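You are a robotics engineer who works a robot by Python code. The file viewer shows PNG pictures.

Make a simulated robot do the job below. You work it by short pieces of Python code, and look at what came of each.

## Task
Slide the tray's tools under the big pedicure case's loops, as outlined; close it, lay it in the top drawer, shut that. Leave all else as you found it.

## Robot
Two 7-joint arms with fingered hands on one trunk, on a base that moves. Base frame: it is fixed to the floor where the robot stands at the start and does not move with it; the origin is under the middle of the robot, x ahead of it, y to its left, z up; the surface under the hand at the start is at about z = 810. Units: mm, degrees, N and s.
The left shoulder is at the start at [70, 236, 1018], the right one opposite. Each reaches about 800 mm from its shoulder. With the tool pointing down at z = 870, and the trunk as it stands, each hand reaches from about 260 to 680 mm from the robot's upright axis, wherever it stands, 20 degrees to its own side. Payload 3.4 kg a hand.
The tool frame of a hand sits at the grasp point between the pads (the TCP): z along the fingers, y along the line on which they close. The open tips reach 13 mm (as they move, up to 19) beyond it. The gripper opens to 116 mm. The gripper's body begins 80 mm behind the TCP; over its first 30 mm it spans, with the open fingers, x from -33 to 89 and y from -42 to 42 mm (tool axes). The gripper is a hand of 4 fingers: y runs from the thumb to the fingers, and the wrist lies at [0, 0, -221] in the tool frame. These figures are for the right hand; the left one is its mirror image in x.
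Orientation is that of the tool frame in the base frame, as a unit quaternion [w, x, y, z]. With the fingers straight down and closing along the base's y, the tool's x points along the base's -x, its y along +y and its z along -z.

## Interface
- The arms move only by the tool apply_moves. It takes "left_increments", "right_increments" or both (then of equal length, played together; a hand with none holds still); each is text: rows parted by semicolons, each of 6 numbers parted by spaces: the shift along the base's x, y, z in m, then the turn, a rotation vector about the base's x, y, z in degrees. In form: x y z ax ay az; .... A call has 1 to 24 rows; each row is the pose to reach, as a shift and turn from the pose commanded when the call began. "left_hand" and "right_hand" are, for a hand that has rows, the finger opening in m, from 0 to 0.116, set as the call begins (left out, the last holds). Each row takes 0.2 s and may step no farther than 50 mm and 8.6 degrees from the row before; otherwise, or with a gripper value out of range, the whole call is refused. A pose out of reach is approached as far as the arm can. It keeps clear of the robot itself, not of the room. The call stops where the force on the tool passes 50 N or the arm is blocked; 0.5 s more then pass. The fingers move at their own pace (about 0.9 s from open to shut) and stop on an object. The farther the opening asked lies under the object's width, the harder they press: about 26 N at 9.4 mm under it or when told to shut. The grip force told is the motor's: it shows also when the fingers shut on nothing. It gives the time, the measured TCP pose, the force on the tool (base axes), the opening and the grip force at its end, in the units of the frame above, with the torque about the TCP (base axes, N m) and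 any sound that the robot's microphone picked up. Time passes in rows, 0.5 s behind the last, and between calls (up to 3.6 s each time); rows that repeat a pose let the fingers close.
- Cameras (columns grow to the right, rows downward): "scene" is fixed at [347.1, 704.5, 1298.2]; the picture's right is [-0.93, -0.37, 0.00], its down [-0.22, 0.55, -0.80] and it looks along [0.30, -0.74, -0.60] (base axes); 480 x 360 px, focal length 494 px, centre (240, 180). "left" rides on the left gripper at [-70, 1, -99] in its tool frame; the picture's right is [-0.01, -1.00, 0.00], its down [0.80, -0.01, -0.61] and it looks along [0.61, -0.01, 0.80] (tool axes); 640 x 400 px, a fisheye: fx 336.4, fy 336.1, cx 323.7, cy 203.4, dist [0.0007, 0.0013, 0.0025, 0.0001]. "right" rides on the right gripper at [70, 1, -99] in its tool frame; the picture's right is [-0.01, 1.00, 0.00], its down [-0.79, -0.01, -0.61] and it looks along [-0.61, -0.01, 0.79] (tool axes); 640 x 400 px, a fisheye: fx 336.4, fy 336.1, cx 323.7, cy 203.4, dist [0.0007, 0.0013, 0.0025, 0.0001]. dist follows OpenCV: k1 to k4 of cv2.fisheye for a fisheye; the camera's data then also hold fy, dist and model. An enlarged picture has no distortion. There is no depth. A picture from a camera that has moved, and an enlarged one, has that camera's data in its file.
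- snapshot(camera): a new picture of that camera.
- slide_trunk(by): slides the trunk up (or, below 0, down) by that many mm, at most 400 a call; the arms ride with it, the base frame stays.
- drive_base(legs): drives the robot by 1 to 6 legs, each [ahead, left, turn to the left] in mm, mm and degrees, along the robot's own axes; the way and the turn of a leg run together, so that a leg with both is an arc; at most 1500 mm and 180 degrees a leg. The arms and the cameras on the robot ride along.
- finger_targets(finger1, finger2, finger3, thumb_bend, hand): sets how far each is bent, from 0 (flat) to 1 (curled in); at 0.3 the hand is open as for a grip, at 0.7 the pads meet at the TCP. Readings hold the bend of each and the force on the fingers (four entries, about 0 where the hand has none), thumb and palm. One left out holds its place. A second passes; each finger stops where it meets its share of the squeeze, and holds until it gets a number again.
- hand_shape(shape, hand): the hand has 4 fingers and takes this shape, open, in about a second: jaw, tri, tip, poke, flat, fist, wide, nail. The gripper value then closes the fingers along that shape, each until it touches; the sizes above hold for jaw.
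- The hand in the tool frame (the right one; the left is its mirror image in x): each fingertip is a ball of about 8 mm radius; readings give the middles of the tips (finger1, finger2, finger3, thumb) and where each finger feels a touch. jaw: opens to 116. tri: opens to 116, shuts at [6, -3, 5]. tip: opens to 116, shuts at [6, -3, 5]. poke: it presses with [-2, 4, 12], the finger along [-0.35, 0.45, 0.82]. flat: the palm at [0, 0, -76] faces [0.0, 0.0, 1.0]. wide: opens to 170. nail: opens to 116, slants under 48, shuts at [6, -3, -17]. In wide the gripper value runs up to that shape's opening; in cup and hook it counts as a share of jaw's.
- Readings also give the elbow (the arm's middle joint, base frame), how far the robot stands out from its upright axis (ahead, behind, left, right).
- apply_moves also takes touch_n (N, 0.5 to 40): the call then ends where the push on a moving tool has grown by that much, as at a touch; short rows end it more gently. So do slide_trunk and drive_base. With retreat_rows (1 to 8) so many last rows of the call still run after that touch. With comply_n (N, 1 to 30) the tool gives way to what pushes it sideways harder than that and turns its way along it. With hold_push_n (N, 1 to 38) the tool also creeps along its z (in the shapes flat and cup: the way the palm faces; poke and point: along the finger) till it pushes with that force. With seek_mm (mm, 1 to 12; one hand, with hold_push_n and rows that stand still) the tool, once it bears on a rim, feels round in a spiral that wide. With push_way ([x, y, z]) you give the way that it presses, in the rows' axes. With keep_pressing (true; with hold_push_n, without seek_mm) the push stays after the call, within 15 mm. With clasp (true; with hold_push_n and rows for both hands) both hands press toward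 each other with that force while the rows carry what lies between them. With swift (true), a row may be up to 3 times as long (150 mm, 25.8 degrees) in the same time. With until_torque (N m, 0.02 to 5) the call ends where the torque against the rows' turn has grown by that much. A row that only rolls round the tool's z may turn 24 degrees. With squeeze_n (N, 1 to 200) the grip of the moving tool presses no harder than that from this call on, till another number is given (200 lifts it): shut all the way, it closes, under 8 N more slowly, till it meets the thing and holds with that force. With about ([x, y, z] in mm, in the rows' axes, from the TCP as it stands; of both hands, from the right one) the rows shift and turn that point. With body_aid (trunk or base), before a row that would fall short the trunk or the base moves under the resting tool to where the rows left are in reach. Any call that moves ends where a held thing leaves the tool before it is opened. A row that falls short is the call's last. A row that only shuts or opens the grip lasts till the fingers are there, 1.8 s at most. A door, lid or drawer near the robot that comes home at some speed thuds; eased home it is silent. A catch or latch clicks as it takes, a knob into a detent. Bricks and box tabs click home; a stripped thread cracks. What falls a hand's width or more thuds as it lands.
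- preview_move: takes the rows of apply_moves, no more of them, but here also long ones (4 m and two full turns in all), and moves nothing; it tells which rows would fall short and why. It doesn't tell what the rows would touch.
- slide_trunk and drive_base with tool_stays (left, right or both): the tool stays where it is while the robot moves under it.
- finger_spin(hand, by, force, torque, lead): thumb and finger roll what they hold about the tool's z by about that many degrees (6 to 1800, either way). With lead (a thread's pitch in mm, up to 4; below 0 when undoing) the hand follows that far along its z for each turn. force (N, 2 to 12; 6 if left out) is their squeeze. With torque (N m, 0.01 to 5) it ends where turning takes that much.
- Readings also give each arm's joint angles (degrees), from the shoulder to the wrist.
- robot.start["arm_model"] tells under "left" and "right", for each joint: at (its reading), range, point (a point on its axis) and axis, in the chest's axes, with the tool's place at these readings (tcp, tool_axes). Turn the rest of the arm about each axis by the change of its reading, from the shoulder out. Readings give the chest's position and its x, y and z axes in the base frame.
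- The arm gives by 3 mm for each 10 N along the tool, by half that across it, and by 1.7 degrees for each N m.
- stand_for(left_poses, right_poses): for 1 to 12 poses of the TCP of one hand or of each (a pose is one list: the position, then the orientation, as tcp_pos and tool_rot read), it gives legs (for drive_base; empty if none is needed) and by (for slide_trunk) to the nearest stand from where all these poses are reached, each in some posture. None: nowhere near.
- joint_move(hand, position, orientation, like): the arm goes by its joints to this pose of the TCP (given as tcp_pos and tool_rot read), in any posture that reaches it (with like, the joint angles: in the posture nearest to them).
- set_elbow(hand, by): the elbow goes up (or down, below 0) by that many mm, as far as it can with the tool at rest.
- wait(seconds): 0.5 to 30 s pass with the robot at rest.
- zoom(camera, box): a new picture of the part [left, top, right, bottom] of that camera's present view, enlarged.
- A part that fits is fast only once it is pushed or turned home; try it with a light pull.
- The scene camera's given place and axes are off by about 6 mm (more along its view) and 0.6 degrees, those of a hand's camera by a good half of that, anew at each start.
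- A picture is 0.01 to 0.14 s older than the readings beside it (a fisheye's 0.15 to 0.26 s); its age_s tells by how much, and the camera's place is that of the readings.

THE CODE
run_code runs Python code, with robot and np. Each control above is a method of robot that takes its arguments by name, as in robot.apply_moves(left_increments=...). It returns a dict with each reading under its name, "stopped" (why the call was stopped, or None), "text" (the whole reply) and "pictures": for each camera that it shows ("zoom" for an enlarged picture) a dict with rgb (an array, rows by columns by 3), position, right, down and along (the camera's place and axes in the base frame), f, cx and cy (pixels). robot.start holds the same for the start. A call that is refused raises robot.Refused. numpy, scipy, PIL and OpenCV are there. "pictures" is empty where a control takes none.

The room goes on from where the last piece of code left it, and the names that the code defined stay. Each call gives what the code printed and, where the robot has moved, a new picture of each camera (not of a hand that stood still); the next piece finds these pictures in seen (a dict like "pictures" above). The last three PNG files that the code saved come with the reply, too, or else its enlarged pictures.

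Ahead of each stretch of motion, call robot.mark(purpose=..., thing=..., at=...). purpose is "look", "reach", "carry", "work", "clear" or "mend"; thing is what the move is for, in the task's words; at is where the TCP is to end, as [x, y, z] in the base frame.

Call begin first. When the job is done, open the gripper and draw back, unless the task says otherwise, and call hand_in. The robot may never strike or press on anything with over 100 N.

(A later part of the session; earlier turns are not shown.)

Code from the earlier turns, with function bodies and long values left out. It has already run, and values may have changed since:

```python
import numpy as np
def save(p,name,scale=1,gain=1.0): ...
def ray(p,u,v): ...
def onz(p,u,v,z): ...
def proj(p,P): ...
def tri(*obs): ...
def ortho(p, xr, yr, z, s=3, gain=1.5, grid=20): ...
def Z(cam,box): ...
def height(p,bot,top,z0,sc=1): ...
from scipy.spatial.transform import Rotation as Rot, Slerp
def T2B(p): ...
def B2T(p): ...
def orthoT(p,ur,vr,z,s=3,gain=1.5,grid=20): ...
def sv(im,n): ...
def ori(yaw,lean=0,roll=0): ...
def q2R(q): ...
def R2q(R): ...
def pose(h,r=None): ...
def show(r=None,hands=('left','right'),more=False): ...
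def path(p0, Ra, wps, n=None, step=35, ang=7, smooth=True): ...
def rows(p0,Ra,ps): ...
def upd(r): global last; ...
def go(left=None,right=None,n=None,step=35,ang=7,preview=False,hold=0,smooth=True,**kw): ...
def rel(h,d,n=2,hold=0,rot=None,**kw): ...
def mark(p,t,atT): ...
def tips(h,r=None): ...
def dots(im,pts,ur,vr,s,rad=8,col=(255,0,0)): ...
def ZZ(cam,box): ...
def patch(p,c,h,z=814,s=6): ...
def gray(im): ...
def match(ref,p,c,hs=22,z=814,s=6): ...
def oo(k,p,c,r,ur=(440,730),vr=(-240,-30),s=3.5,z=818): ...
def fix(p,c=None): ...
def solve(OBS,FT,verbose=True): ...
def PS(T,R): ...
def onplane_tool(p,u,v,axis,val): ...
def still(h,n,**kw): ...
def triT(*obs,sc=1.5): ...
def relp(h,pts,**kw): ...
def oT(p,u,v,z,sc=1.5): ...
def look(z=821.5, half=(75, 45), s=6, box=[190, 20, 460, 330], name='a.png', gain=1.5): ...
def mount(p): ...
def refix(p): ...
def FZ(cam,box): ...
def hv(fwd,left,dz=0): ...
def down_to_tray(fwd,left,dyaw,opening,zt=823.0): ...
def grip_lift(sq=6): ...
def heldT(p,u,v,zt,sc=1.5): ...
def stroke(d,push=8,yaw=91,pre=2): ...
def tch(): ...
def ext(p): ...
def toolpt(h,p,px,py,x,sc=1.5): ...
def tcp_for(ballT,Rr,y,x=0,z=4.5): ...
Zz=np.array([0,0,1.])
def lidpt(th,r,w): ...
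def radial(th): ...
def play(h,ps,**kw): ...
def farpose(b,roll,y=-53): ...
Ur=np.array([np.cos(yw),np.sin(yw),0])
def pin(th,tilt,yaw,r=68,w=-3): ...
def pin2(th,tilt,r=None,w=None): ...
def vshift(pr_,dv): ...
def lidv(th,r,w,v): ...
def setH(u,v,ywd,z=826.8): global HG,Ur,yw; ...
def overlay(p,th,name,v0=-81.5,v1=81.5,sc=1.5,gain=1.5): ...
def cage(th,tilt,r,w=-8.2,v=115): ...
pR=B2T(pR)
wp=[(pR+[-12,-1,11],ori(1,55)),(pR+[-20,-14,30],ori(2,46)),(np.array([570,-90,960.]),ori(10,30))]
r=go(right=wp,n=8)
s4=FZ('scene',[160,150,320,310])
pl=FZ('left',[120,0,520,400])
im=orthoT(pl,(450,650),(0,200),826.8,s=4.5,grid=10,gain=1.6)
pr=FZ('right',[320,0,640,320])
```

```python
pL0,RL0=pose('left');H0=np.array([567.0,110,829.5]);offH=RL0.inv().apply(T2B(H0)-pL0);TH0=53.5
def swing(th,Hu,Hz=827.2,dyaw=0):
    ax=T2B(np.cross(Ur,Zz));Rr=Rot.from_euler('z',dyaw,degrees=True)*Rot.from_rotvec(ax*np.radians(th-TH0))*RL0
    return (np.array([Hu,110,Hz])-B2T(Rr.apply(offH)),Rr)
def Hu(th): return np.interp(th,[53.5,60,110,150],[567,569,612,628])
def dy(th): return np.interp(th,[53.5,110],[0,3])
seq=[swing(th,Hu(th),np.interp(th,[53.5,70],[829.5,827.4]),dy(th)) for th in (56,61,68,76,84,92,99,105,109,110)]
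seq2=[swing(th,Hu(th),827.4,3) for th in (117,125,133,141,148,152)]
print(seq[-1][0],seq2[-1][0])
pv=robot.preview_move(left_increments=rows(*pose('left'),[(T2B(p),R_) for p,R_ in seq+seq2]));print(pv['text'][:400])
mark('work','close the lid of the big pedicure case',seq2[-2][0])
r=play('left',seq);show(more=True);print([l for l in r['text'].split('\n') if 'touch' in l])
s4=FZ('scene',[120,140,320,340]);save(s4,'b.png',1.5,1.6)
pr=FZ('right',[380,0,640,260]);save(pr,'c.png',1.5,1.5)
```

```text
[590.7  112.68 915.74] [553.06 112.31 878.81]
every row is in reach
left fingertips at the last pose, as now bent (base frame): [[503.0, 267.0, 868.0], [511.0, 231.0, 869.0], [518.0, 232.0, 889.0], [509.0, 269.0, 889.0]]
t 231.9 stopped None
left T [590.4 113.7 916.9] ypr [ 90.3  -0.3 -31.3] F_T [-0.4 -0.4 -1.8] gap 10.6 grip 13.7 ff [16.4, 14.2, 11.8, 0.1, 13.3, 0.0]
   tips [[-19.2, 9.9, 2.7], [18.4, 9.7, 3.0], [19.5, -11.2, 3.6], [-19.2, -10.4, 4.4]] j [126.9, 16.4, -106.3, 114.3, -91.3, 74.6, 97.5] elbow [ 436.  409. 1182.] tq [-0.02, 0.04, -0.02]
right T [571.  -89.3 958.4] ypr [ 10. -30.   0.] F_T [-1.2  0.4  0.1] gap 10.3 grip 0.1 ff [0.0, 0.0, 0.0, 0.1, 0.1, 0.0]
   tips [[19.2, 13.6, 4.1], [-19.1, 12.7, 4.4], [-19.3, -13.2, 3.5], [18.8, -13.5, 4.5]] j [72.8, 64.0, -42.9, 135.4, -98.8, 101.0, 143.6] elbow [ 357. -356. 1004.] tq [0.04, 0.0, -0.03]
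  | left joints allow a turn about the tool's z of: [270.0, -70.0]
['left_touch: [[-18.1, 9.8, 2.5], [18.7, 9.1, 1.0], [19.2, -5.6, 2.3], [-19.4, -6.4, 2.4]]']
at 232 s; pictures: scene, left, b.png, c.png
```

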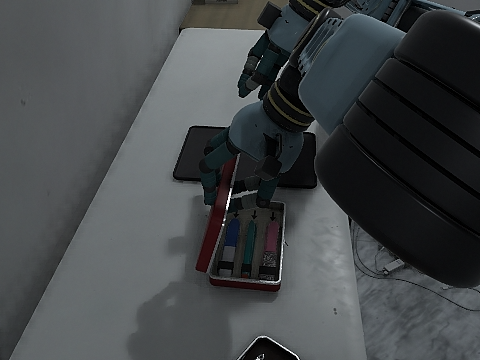

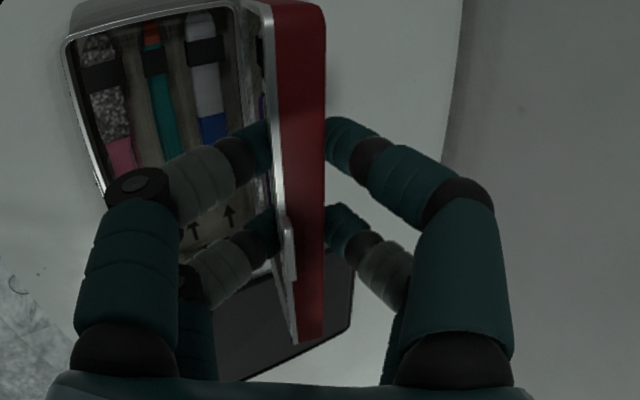

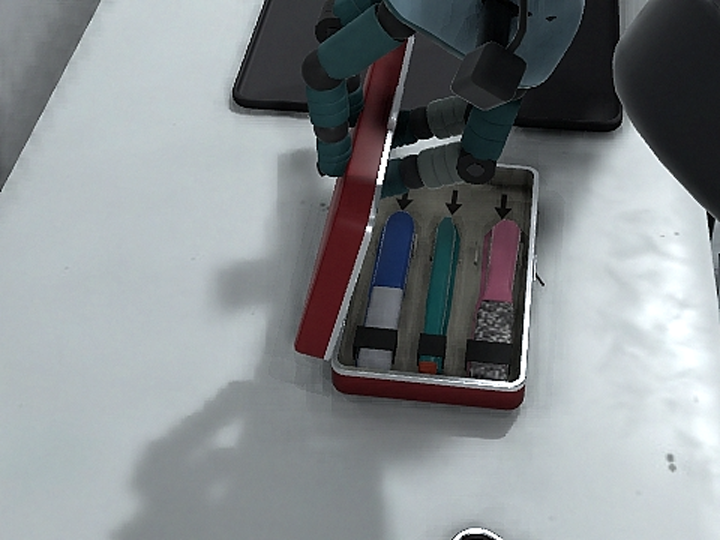

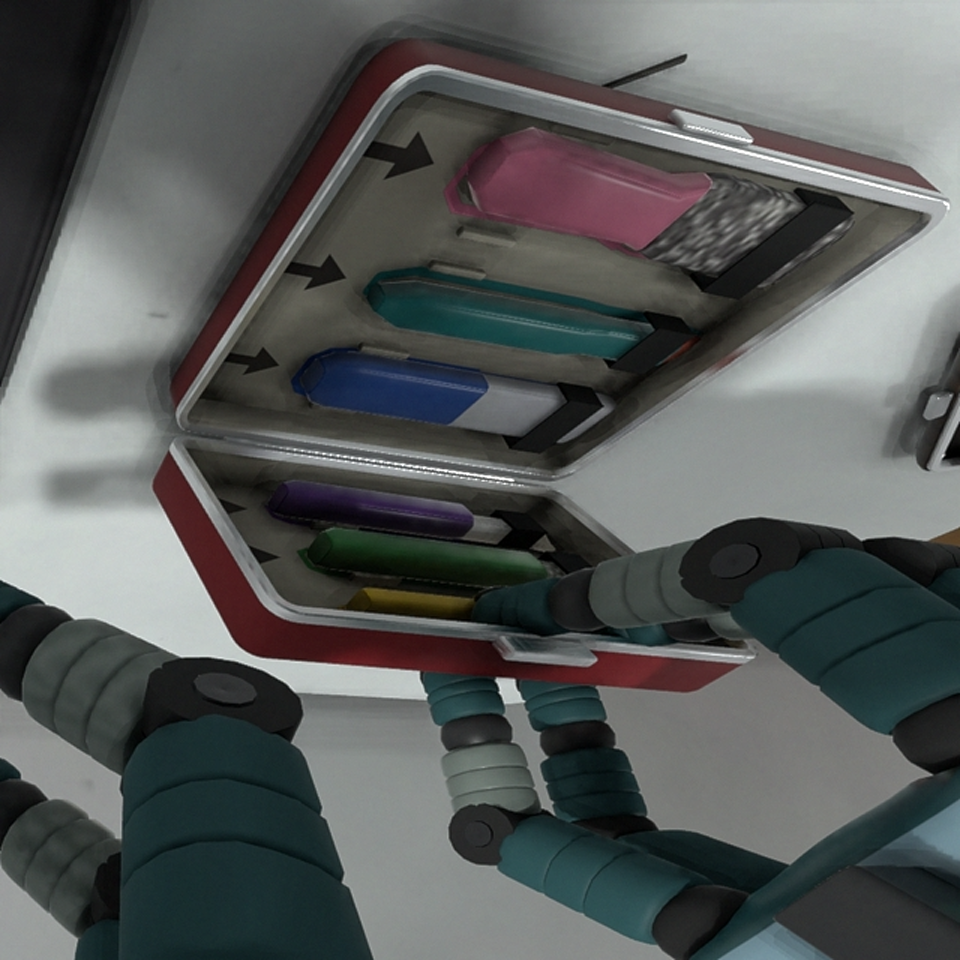

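```python
pl=FZ('left',[30,0,430,400])
a=triT((s4,332,357),(pr,562,481));print('hinge left',a)
print('base near-left',triT((s4,527,389),(pr,952,203)),'near-right',triT((s4,541,168),(pr,418,62)))
print('lid top-left rim',triT((s4,374,222),(pr,758,652)))
im=orthoT(pl,(470,650),(0,200),826.8,s=4.5,grid=10,gain=1.6);sv(im,'a.png')
p5=FZ('right',[440,110,560,200]);save(p5,'c.png',1.5,1.7)
im=orthoT(pr,(470,650),(0,200),826.8,s=4.5,grid=10,gain=1.6);sv(im,'b.png')
```

```text
hinge left (array([598.3, 174.2, 832.1]), [1.5, 1.5])
base near-left (array([508.3, 176.3, 826.7]), [0.2, 0.2]) near-right (array([509.4,  15.5, 827.7]), [0.3, 0.3])
lid top-left rim (array([578.2, 173.5, 918.4]), [0.6, 0.6])
at 232 s; pictures: a.png, c.png, b.png
```

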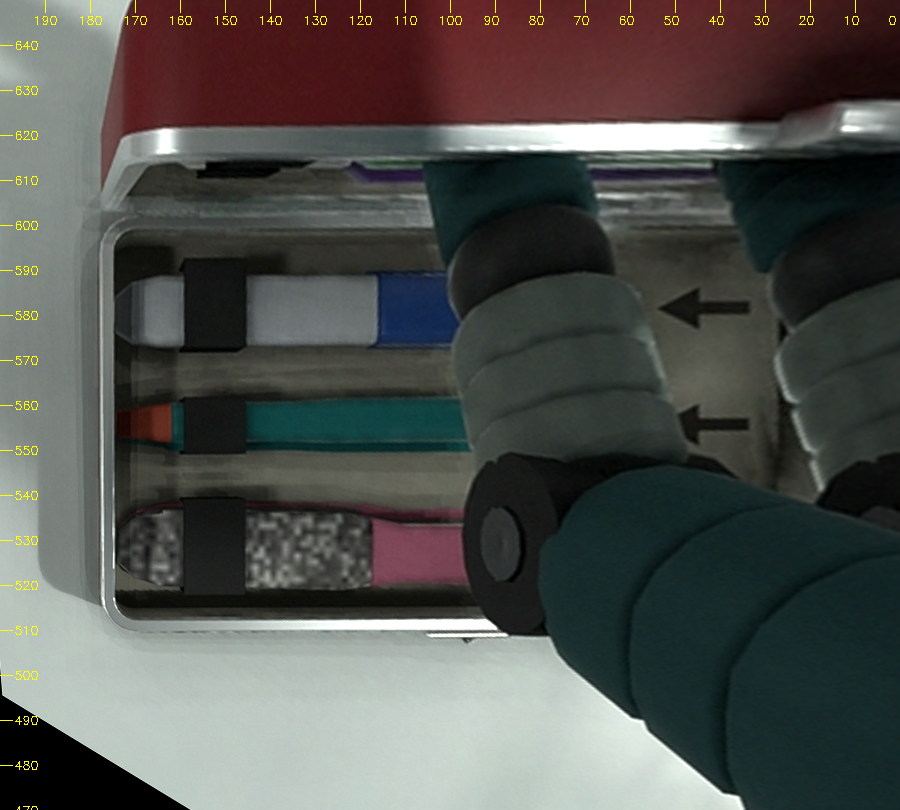

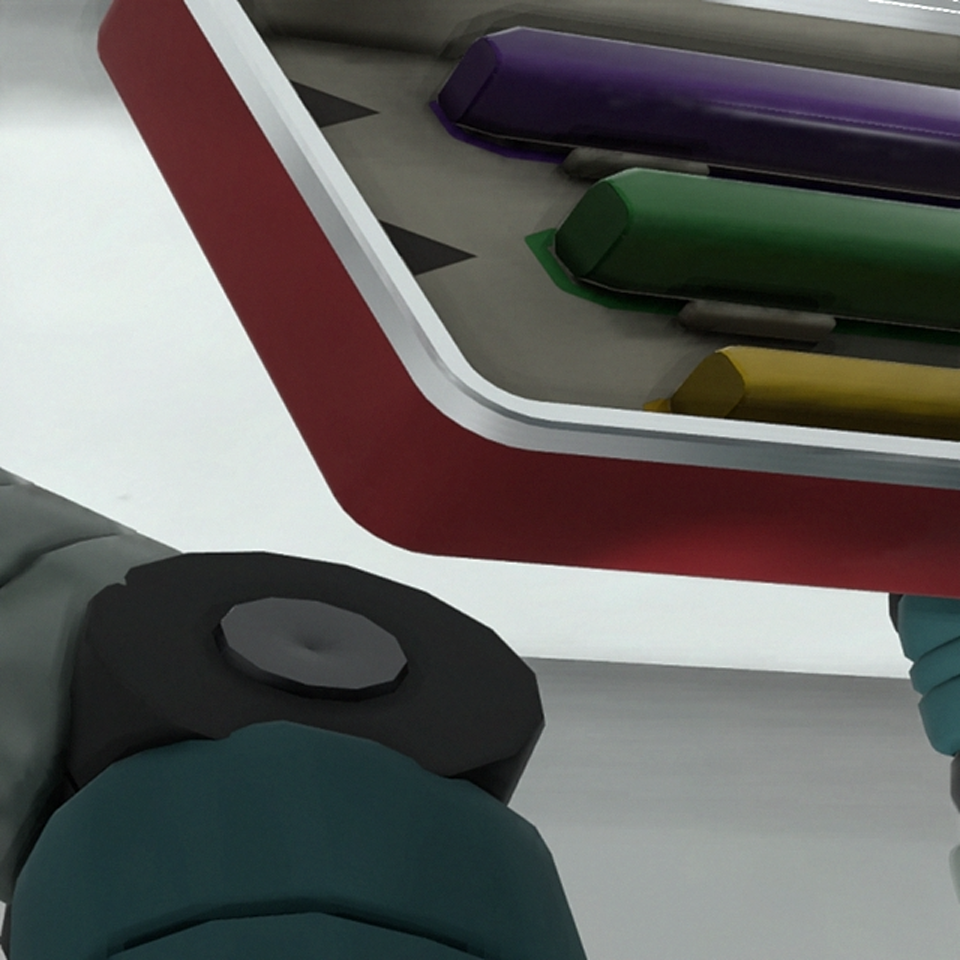

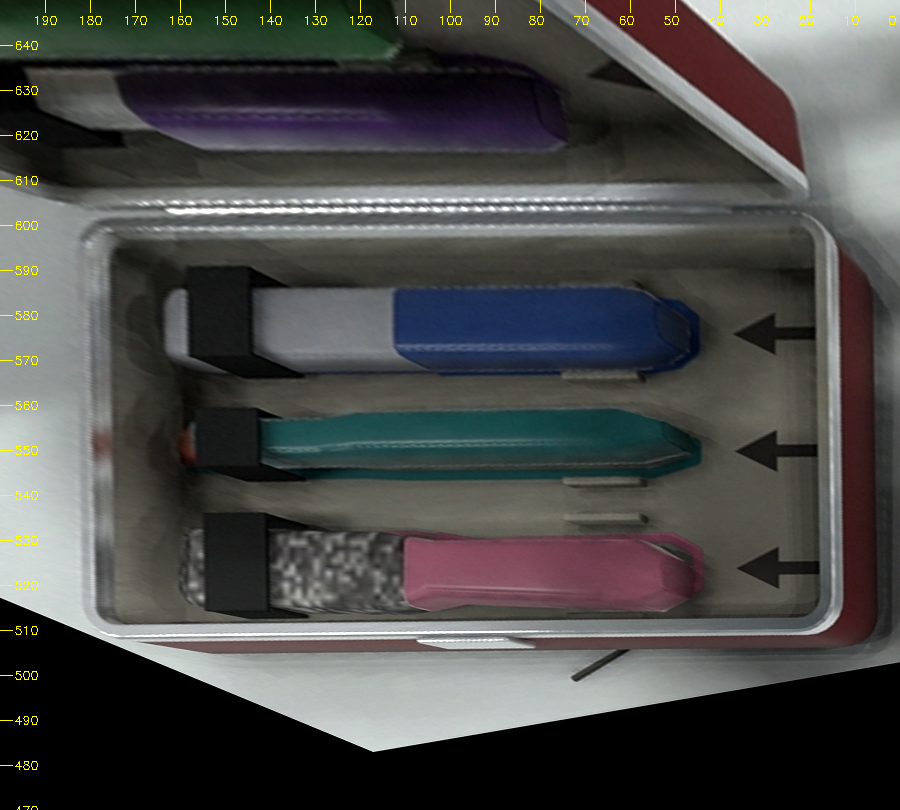

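```python
s5=FZ('scene',[250,210,320,280]);save(s5,'a.png',1.5,1.7)
im=orthoT(s5,(460,540),(40,140),811,s=8,grid=10,gain=1.7);sv(im,'b.png')
p6=FZ('right',[500,-20,600,60]);im=orthoT(p6,(460,540),(40,140),811,s=8,grid=10,gain=1.5);sv(im,'c.png')
print(triT((s4,544,286),(pr,686,57)))
```

```text
Traceback (most recent call last):
  File "code120", line 3, in <module>
    p6=FZ('right',[500,-20,600,60]);im=orthoT(p6,(460,540),(40,140),811,s=8,grid=10,gain=1.5);sv(im,'c.png')
  File "code36", line 14, in FZ
    p=ZZ(cam,box);return fix(p) if cam=='scene' else refix(p)
  File "code16", line 8, in ZZ
    p=Z(cam,box);p['cam']=cam
  File "code6", line 2, in Z
    def Z(cam,box): return robot.zoom(camera=cam,box=[int(round(b)) for b in box])['pictures']['zoom']
                           ~~~~~~~~~~^^^^^^^^^^^^^^^^^^^^^^^^^^^^^^^^^^^^^^^^^^^^^
Refused: -20 is not a number from 0 to 400
at 232 s; pictures: a.png, b.png
```

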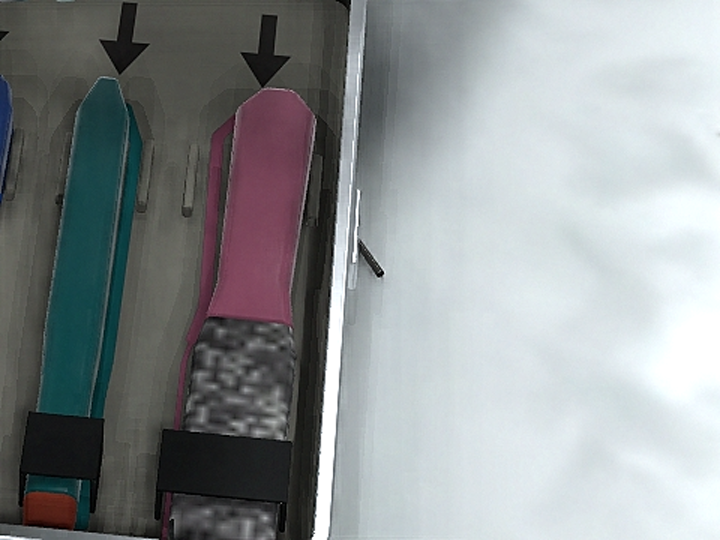

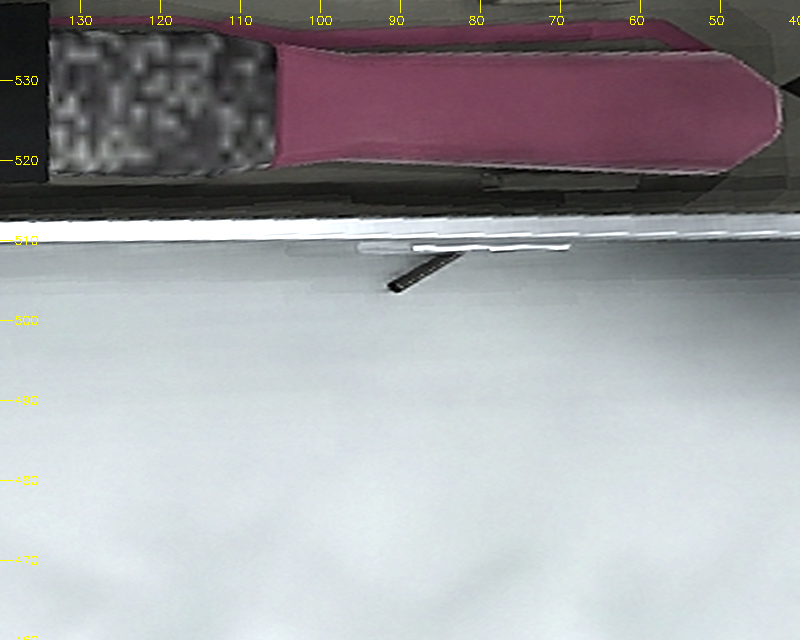

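```python
setH(601.5,96,0.0,829.3)
pL0,RL0=pose('left');H0=np.array([601.8,110,829.3]);offH=RL0.inv().apply(T2B(H0)-pL0);TH0=103
seq=[swing(th,np.interp(th,[103,138],[601.8,584]),np.interp(th,[103,115],[829.3,828.6])) for th in (105,110,116,123,130,135,138,139)]
print(seq[-1][0],B2T(seq[-1][1].apply([0,0,1])))
pv=robot.preview_move(left_increments=rows(*pose('left'),[(T2B(p),R_) for p,R_ in seq]));print(pv['text'][:400])
if pv['text'].startswith('every'):
    mark('work','close the lid of the big pedicure case',seq[-1][0])
    r=play('left',seq);show(more=True);print([l for l in r['text'].split('\n') if 'touch' in l])
    s4=FZ('scene',[160,150,340,330]);save(s4,'b.png',1.5,1.6)
    pr=FZ('right',[380,0,640,260]);save(pr,'c.png',1.5,1.5)
```

```text
[523.27 113.7  892.75] [ 0.92  0.01 -0.39]
every row is in reach
left fingertips at the last pose, as now bent (base frame): [[472.0, 260.0, 882.0], [482.0, 223.0, 882.0], [491.0, 226.0, 901.0], [481.0, 262.0, 901.0]]
t 233.9 stopped None
left T [523.1 115.1 893. ] ypr [ 90.3   0.4 -67.4] F_T [ 0.6 -0.6 -1.8] gap 10.5 grip 14.3 ff [18.2, 16.3, 12.3, 0.0, 13.1, 0.1]
   tips [[-19.2, 9.9, 2.7], [18.4, 9.7, 3.0], [19.5, -11.2, 3.6], [-19.2, -10.4, 4.4]] j [133.6, -7.4, -113.8, 137.1, -120.7, 94.4, 148.7] elbow [ 418.  298. 1201.] tq [-0.04, 0.03, -0.01]
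right T [570.9 -89.7 958.6] ypr [ 10. -30.   0.] F_T [ 0.6 -0.5  0. ] gap 10.3 grip 0.0 ff [0.0, 0.0, 0.0, 0.1, 0.0, 0.1]
   tips [[19.2, 13.6, 4.1], [-19.1, 12.7, 4.4], [-19.3, -13.2, 3.5], [18.8, -13.5, 4.5]] j [72.8, 64.0, -43.0, 135.4, -98.9, 101.0, 143.6] elbow [ 357. -356. 1004.] tq [-0.04, 0.01, 0.0]
  | left joints allow a turn about the tool's z of: [90.0, -40.0]
['left_touch: [[-18.5, 8.6, 1.4], [19.4, 9.1, 1.2], [19.3, -6.4, 2.5], [-19.0, -5.7, 1.5]]']
at 234 s; pictures: scene, left, b.png, c.png
```

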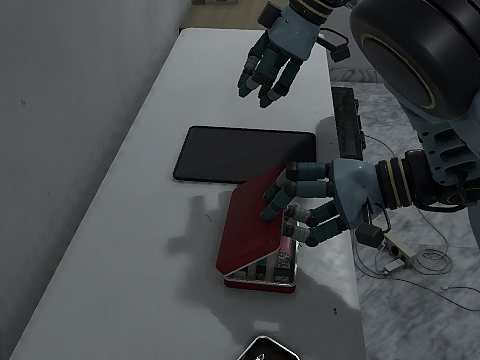

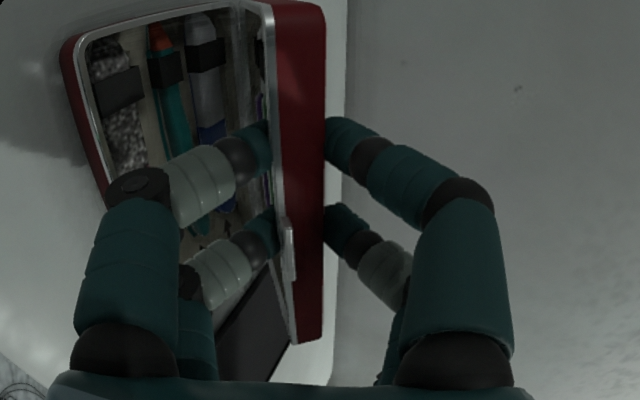

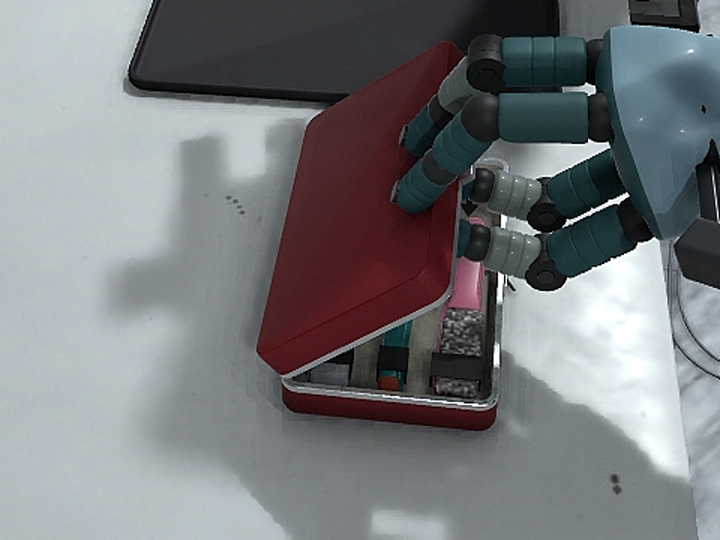

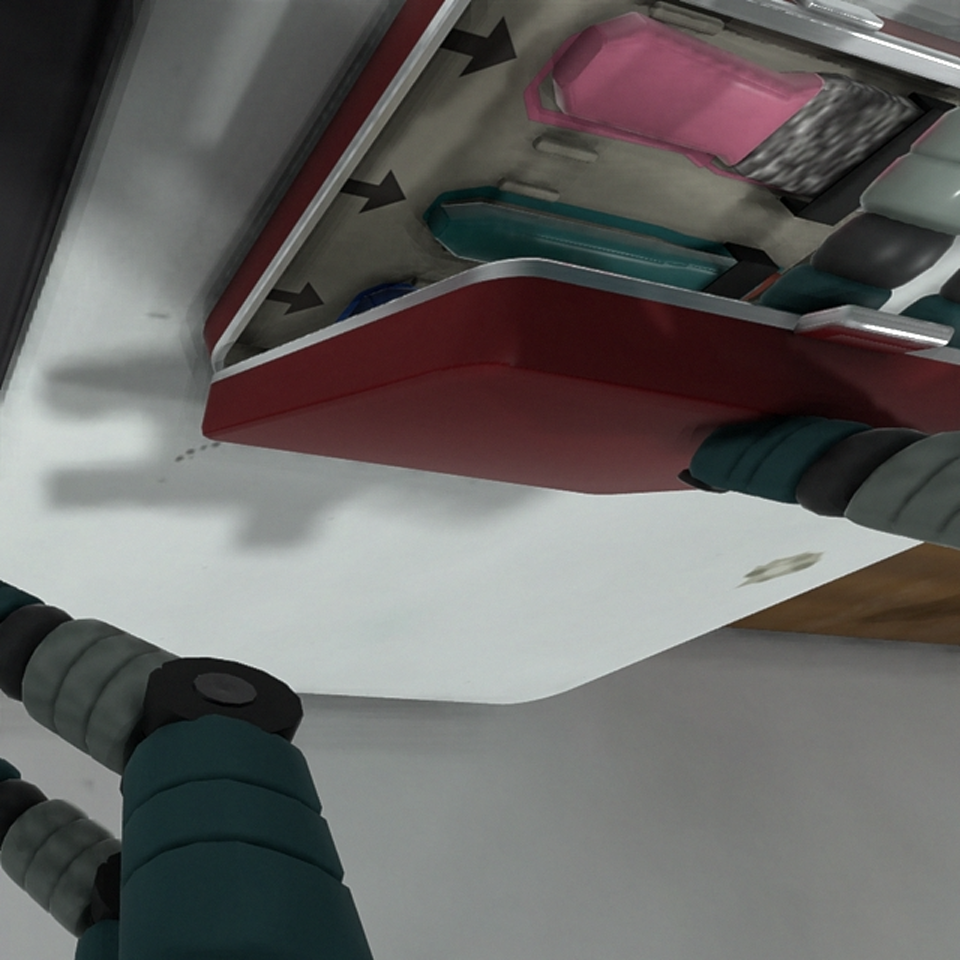

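```python
print('hinge right',triT((pr,212,374),(s4,322,168)))
print('base near-left',oT(s4,498,406,827),' hinge-left',oT(s4,281,382,828))
pl=FZ('left',[30,0,430,400])
setH(583.5,96,0.0,828.3)
overlay(pl,140,'a.png');overlay(s4,140,'b.png');overlay(pr,140,'c.png')
print(np.round(tips('left'),1));print('pick end',oT(s4,515,291,811))
```

```text
hinge right (array([585.3,  22.8, 819.2]), [1.3, 1.3])
base near-left [490.6 176.4 827. ]  hinge-left [581.5 175.9 828. ]
[[521.7 134.2 882.7]
 [522.2  96.6 883. ]
 [530.8  95.7 902.1]
 [531.  134.4 900.8]]
pick end [484.5  91.1 811. ]
at 234 s; pictures: a.png, b.png, c.png
```

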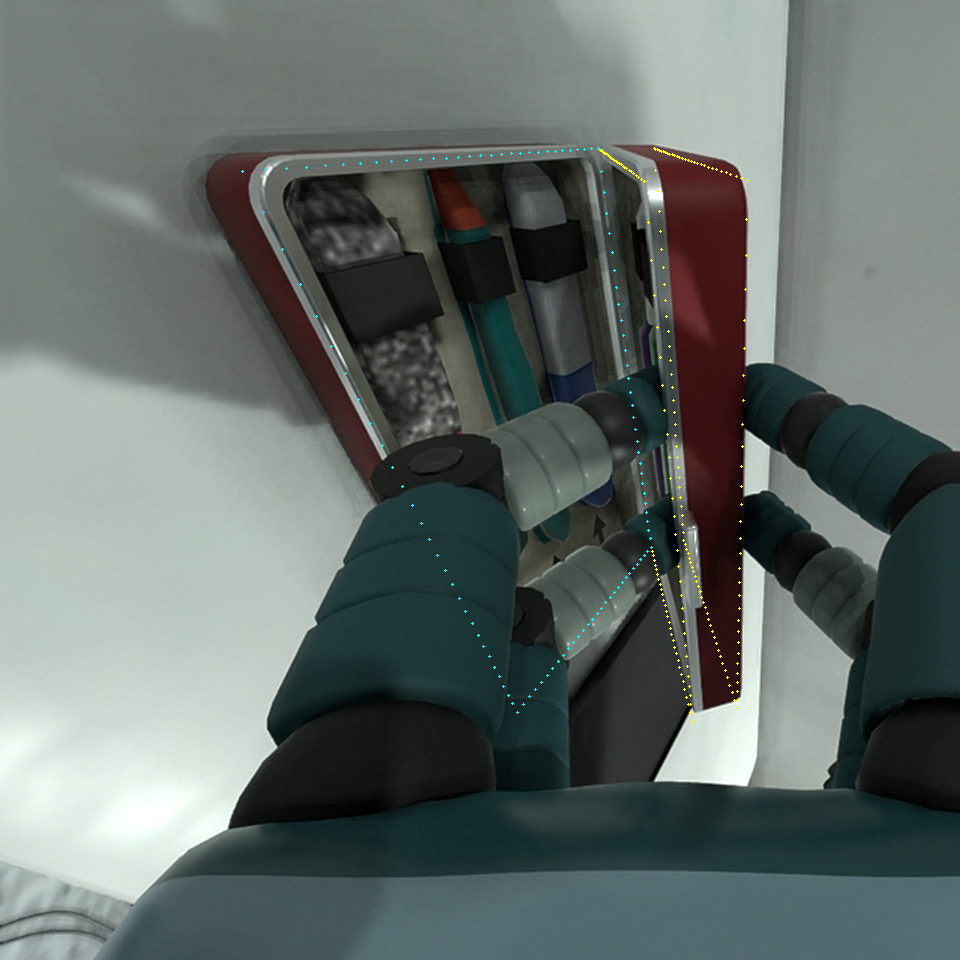

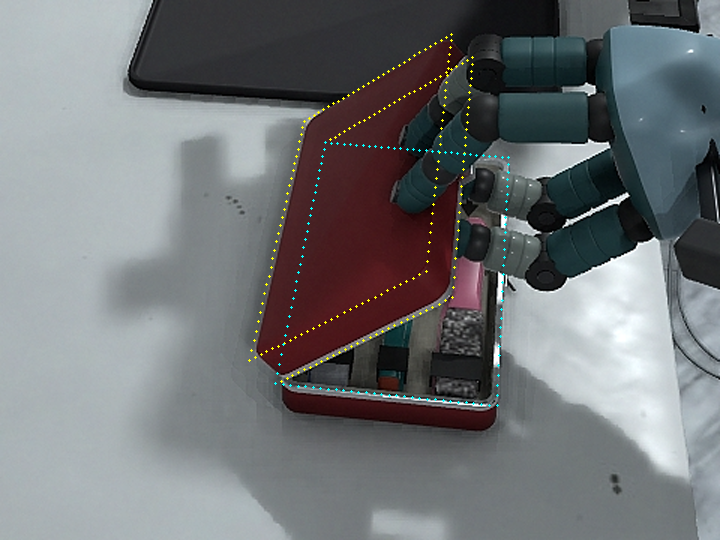

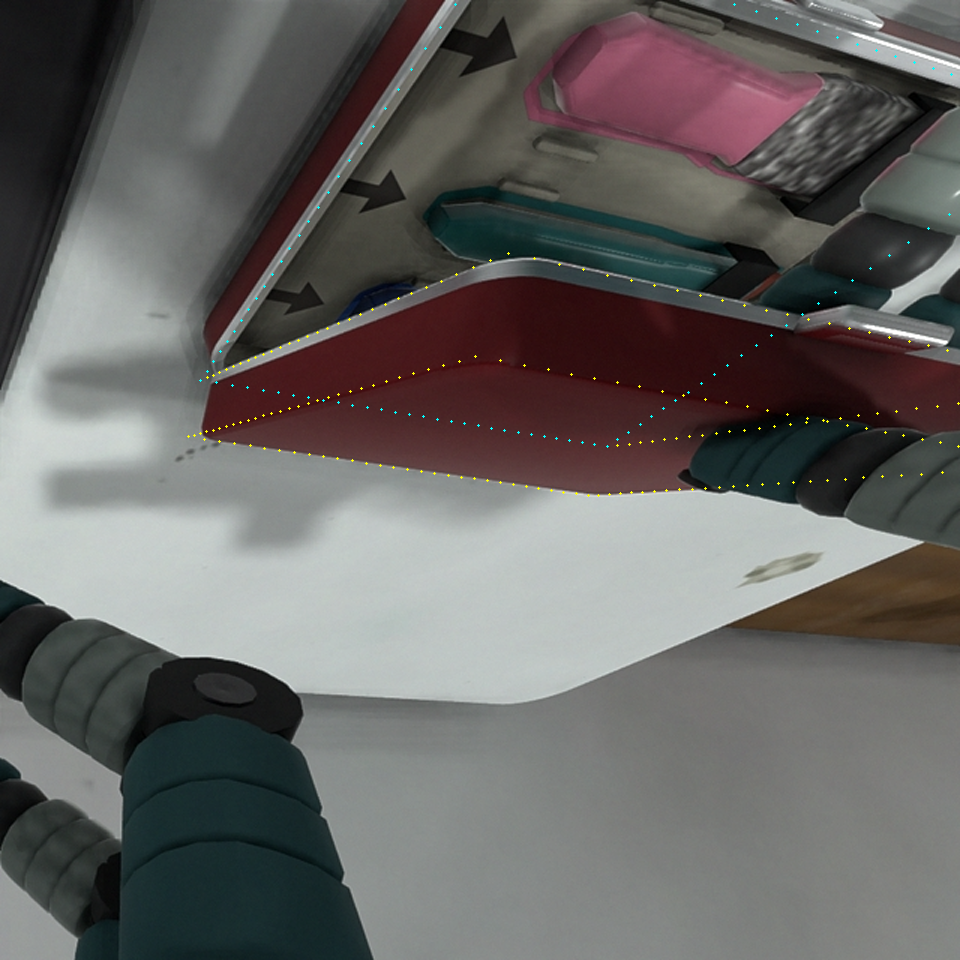

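```python
def topp(th,tilt,r,w=-25,y=-26,v=114):
    Rr=ori(90,0,tilt);return (tcp_for(lidv(th,r,w,v),Rr,y),Rr)
spec=[(140,65,87,-27),(142,60,86,-25),(147,54,84,-25),(153,47,82,-25),(159,40,80,-25),(164,33,78.5,-25.5),(168,27,77,-26),(171,22,76,-26.3),(173,19,75.5,-26.5),(174,18,75,-26.5)]
seq=[topp(*s) for s in spec]
for (p,R_),s in zip(seq,spec): print(s[:2],p.round(0),'near ball',(p+B2T(R_.apply([0,26,4.5]))).round(0),'tab',lidv(s[0],100,0,114).round(0))
pv=robot.preview_move(left_increments=rows(*pose('left'),[(T2B(p),R_) for p,R_ in seq]));print(pv['text'][:200])
mark('work','close the lid of the big pedicure case',topp(180,18,75,-26.5)[0])
r=play('left',seq,left_hand=0.036);show(more=True);print([l for l in r['text'].split('\n') if 'touch' in l])
s4=FZ('scene',[190,170,330,310]);save(s4,'b.png',1.5,1.6)
pr=FZ('right',[420,0,640,220]);save(pr,'c.png',1.5,1.5)
```

```text
(140, 65) [519. 114. 883.] near ball [512. 114. 858.] tab [507. 114. 893.]
(142, 60) [514. 114. 881.] near ball [505. 114. 856.] tab [505. 114. 890.]
(147, 54) [508. 114. 877.] near ball [496. 114. 853.] tab [500. 114. 883.]
(153, 47) [501. 114. 872.] near ball [486. 114. 850.] tab [494. 114. 874.]
(159, 40) [495. 114. 867.] near ball [478. 114. 847.] tab [490. 114. 864.]
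(164, 33) [491. 114. 864.] near ball [471. 114. 846.] tab [487. 114. 856.]
(168, 27) [488. 114. 862.] near ball [467. 114. 846.] tab [486. 114. 849.]
(171, 22) [487. 114. 861.] near ball [464. 114. 847.] tab [485. 114. 844.]
(173, 19) [486. 114. 860.] near ball [463. 114. 847.] tab [484. 114. 840.]
(174, 18) [486. 114. 859.] near ball [462. 114. 846.] tab [484. 114. 839.]
every row is in reach
left fingertips at the last pose, as now bent (base frame): [[429.0, 248.0, 853.0], [439.0, 211.0, 852.0], [458.0, 216.0, 858.0], [449.0, 253.0, 858.0]]
t 236.4 stopped None
left T [485.4 113.  858.2] ypr [ 89.7  -0.3 -18. ] F_T [ 0.5  0.6 -0.3] gap 36.3 grip 0.1 ff [0.0, 0.0, 0.1, 0.0, 0.0, 0.0]
   tips [[-19.1, 26.0, 5.3], [19.0, 26.8, 5.2], [19.1, -25.5, 4.9], [-19.0, -25.5, 4.2]] j [120.8, 15.4, -102.8, 125.4, -85.1, 75.5, 107.7] elbow [ 454.  399. 1159.] tq [-0.01, 0.01, 0.0]
right T [570.8 -89.8 958.6] ypr [ 10. -30.   0.] F_T [ 0.5  1.5 -0.3] gap 10.3 grip 0.1 ff [0.0, 0.1, 0.0, 0.1, 0.1, 0.0]
   tips [[19.2, 13.6, 4.1], [-19.1, 12.7, 4.4], [-19.3, -13.2, 3.5], [18.8, -13.5, 4.5]] j [72.7, 64.1, -42.9, 135.4, -98.8, 101.0, 143.5] elbow [ 357. -356. 1004.] tq [-0.03, 0.05, -0.03]
  | left joints allow a turn about the tool's z of: [280.0, -60.0]
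  | heard: click
[]
at 236 s; pictures: scene, left, b.png, c.png
```

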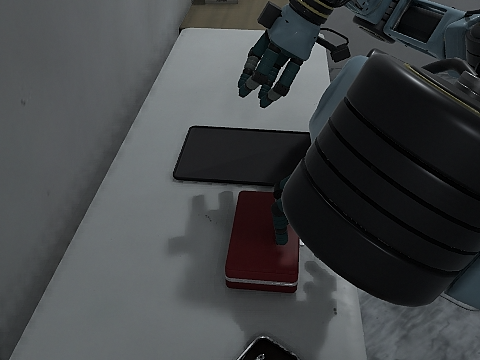

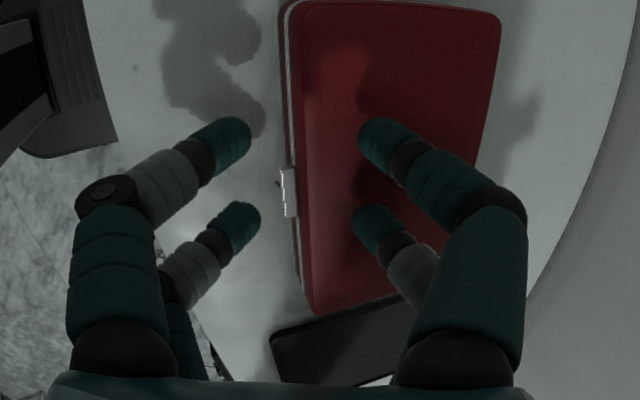

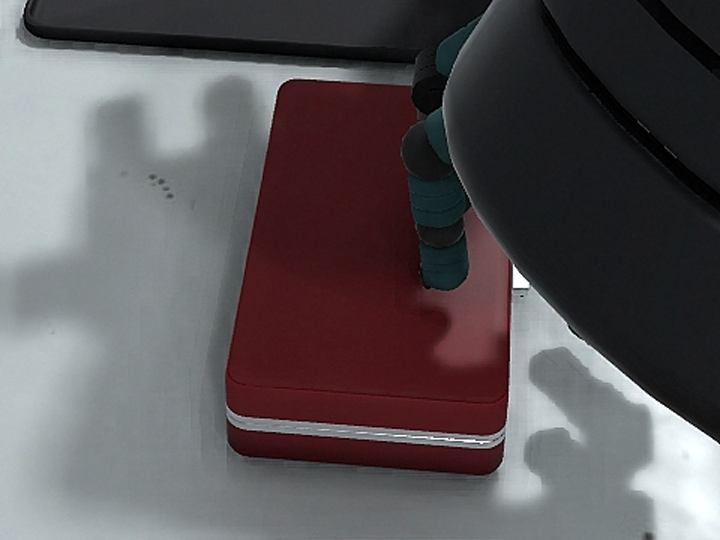

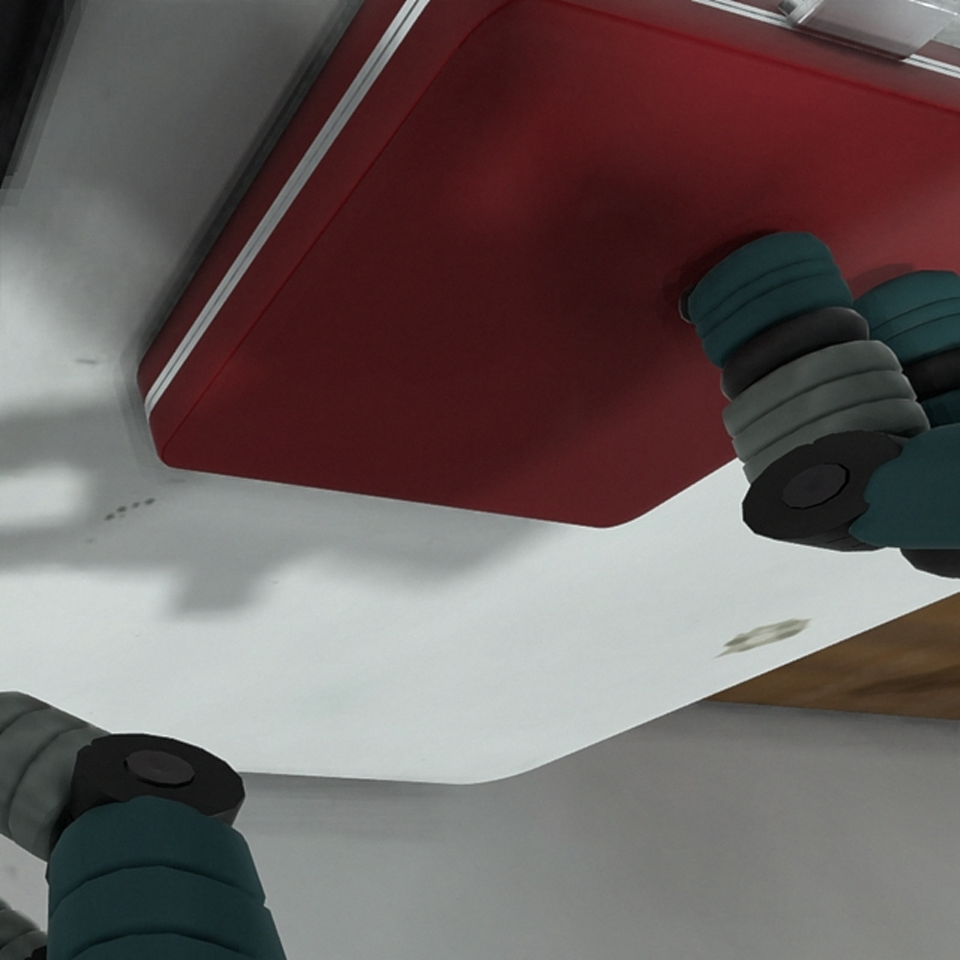

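```python
r=relp('left',[(0,0,-3),(0,0,-6),(0,0,-6),(0,0,-6),(0,0,-6)],hold_push_n=8,push_way=[0,0,-1]);show(hands=('left',));print(np.round(tips('left'),1))
pl=FZ('left',[230,110,350,230]);save(pl,'a.png',1.5,1.7)
s4=FZ('scene',[210,240,310,310]);save(s4,'b.png',1.5,1.7)
s6=FZ('scene',[160,0,400,120]);save(s6,'c.png',2,1.7)
```

```text
t 237.8 stopped None
left T [484.7 112.  851.2] ypr [ 90.1  -0.2 -18.5] F_T [-1.2  2.   8.8] gap 37.1 grip 0.1 ff [0.1, 0.0, 7.4, 0.1, 1.4, 0.0]
  | left joints allow a turn about the tool's z of: [280.0, -60.0]
[[461.7 131.1 838. ]
 [460.9  93.  837.7]
 [511.1  93.4 856.1]
 [510.2 131.  855.4]]
at 238 s; pictures: scene, left, a.png, b.png, c.png
```

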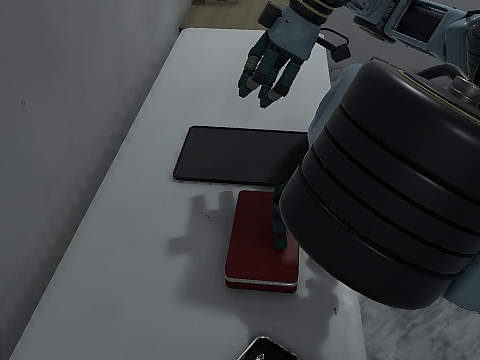

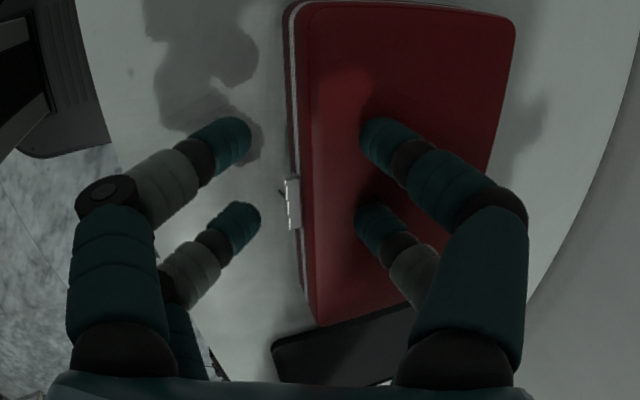

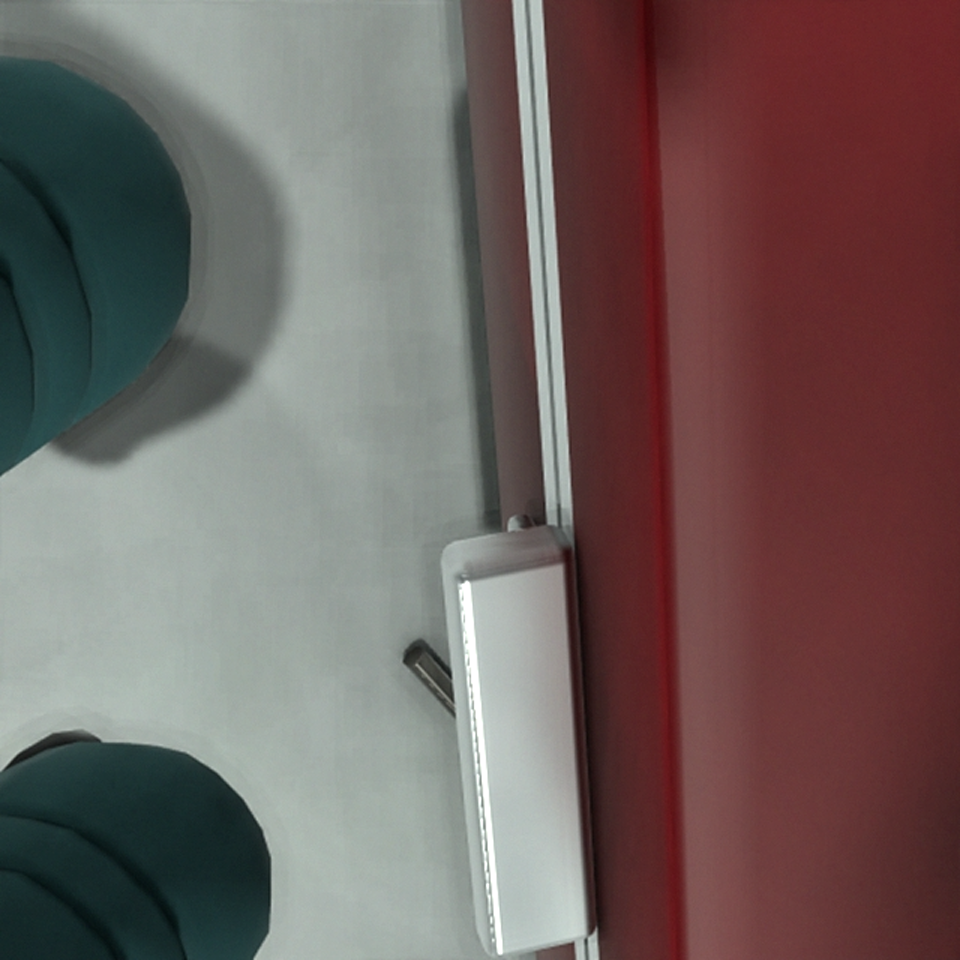

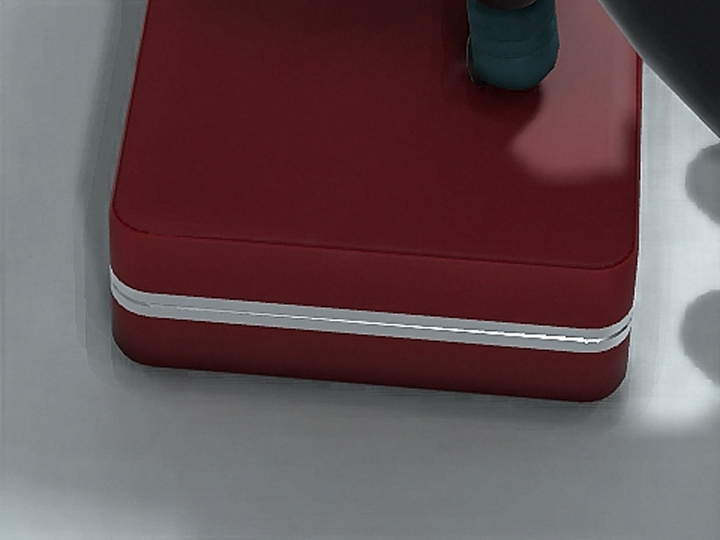

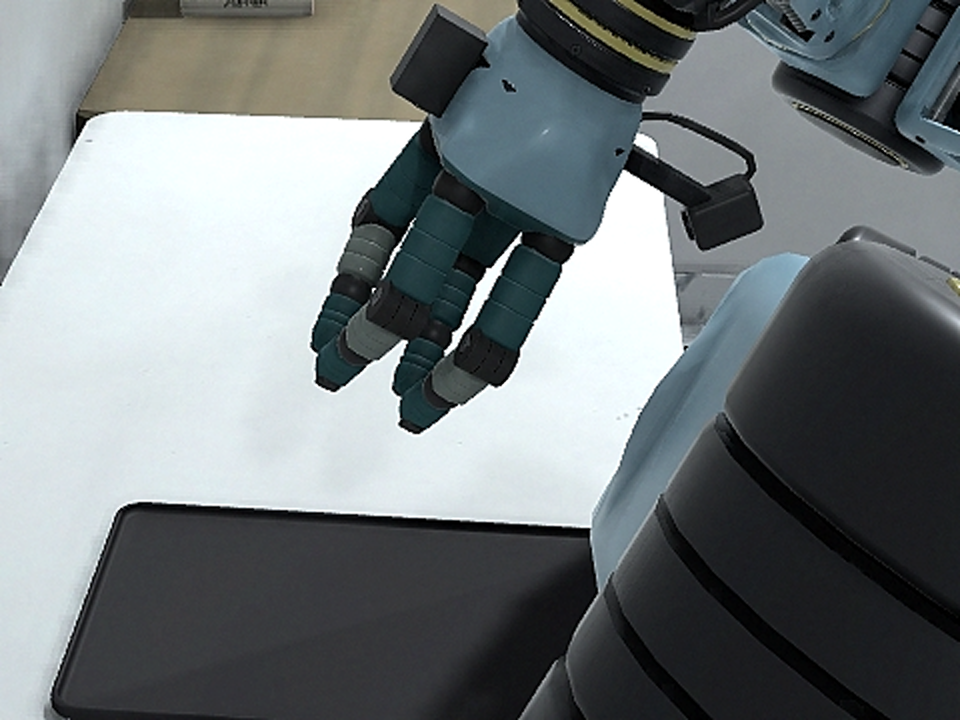

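```python
P0=robot.start['pictures']
for k in P0: print(k,B2T(np.array(P0[k]['position'])).round(0),B2T(np.array(P0[k]['along'])).round(2))
save(P0['right'],'a.png',2,1.8);save(P0['left'],'b.png',2,1.8);save(P0['scene'],'c.png',2.5,1.6)
```

```text
scene [ 512.  595. 1298.] [ 0.1 -0.8 -0.6]
right [ 363. -188. 1098.] [ 0.59 -0.16 -0.8 ]
left [ 604.  144. 1130.] [-0.59  0.14 -0.79]
at 238 s; pictures: a.png, b.png, c.png
```

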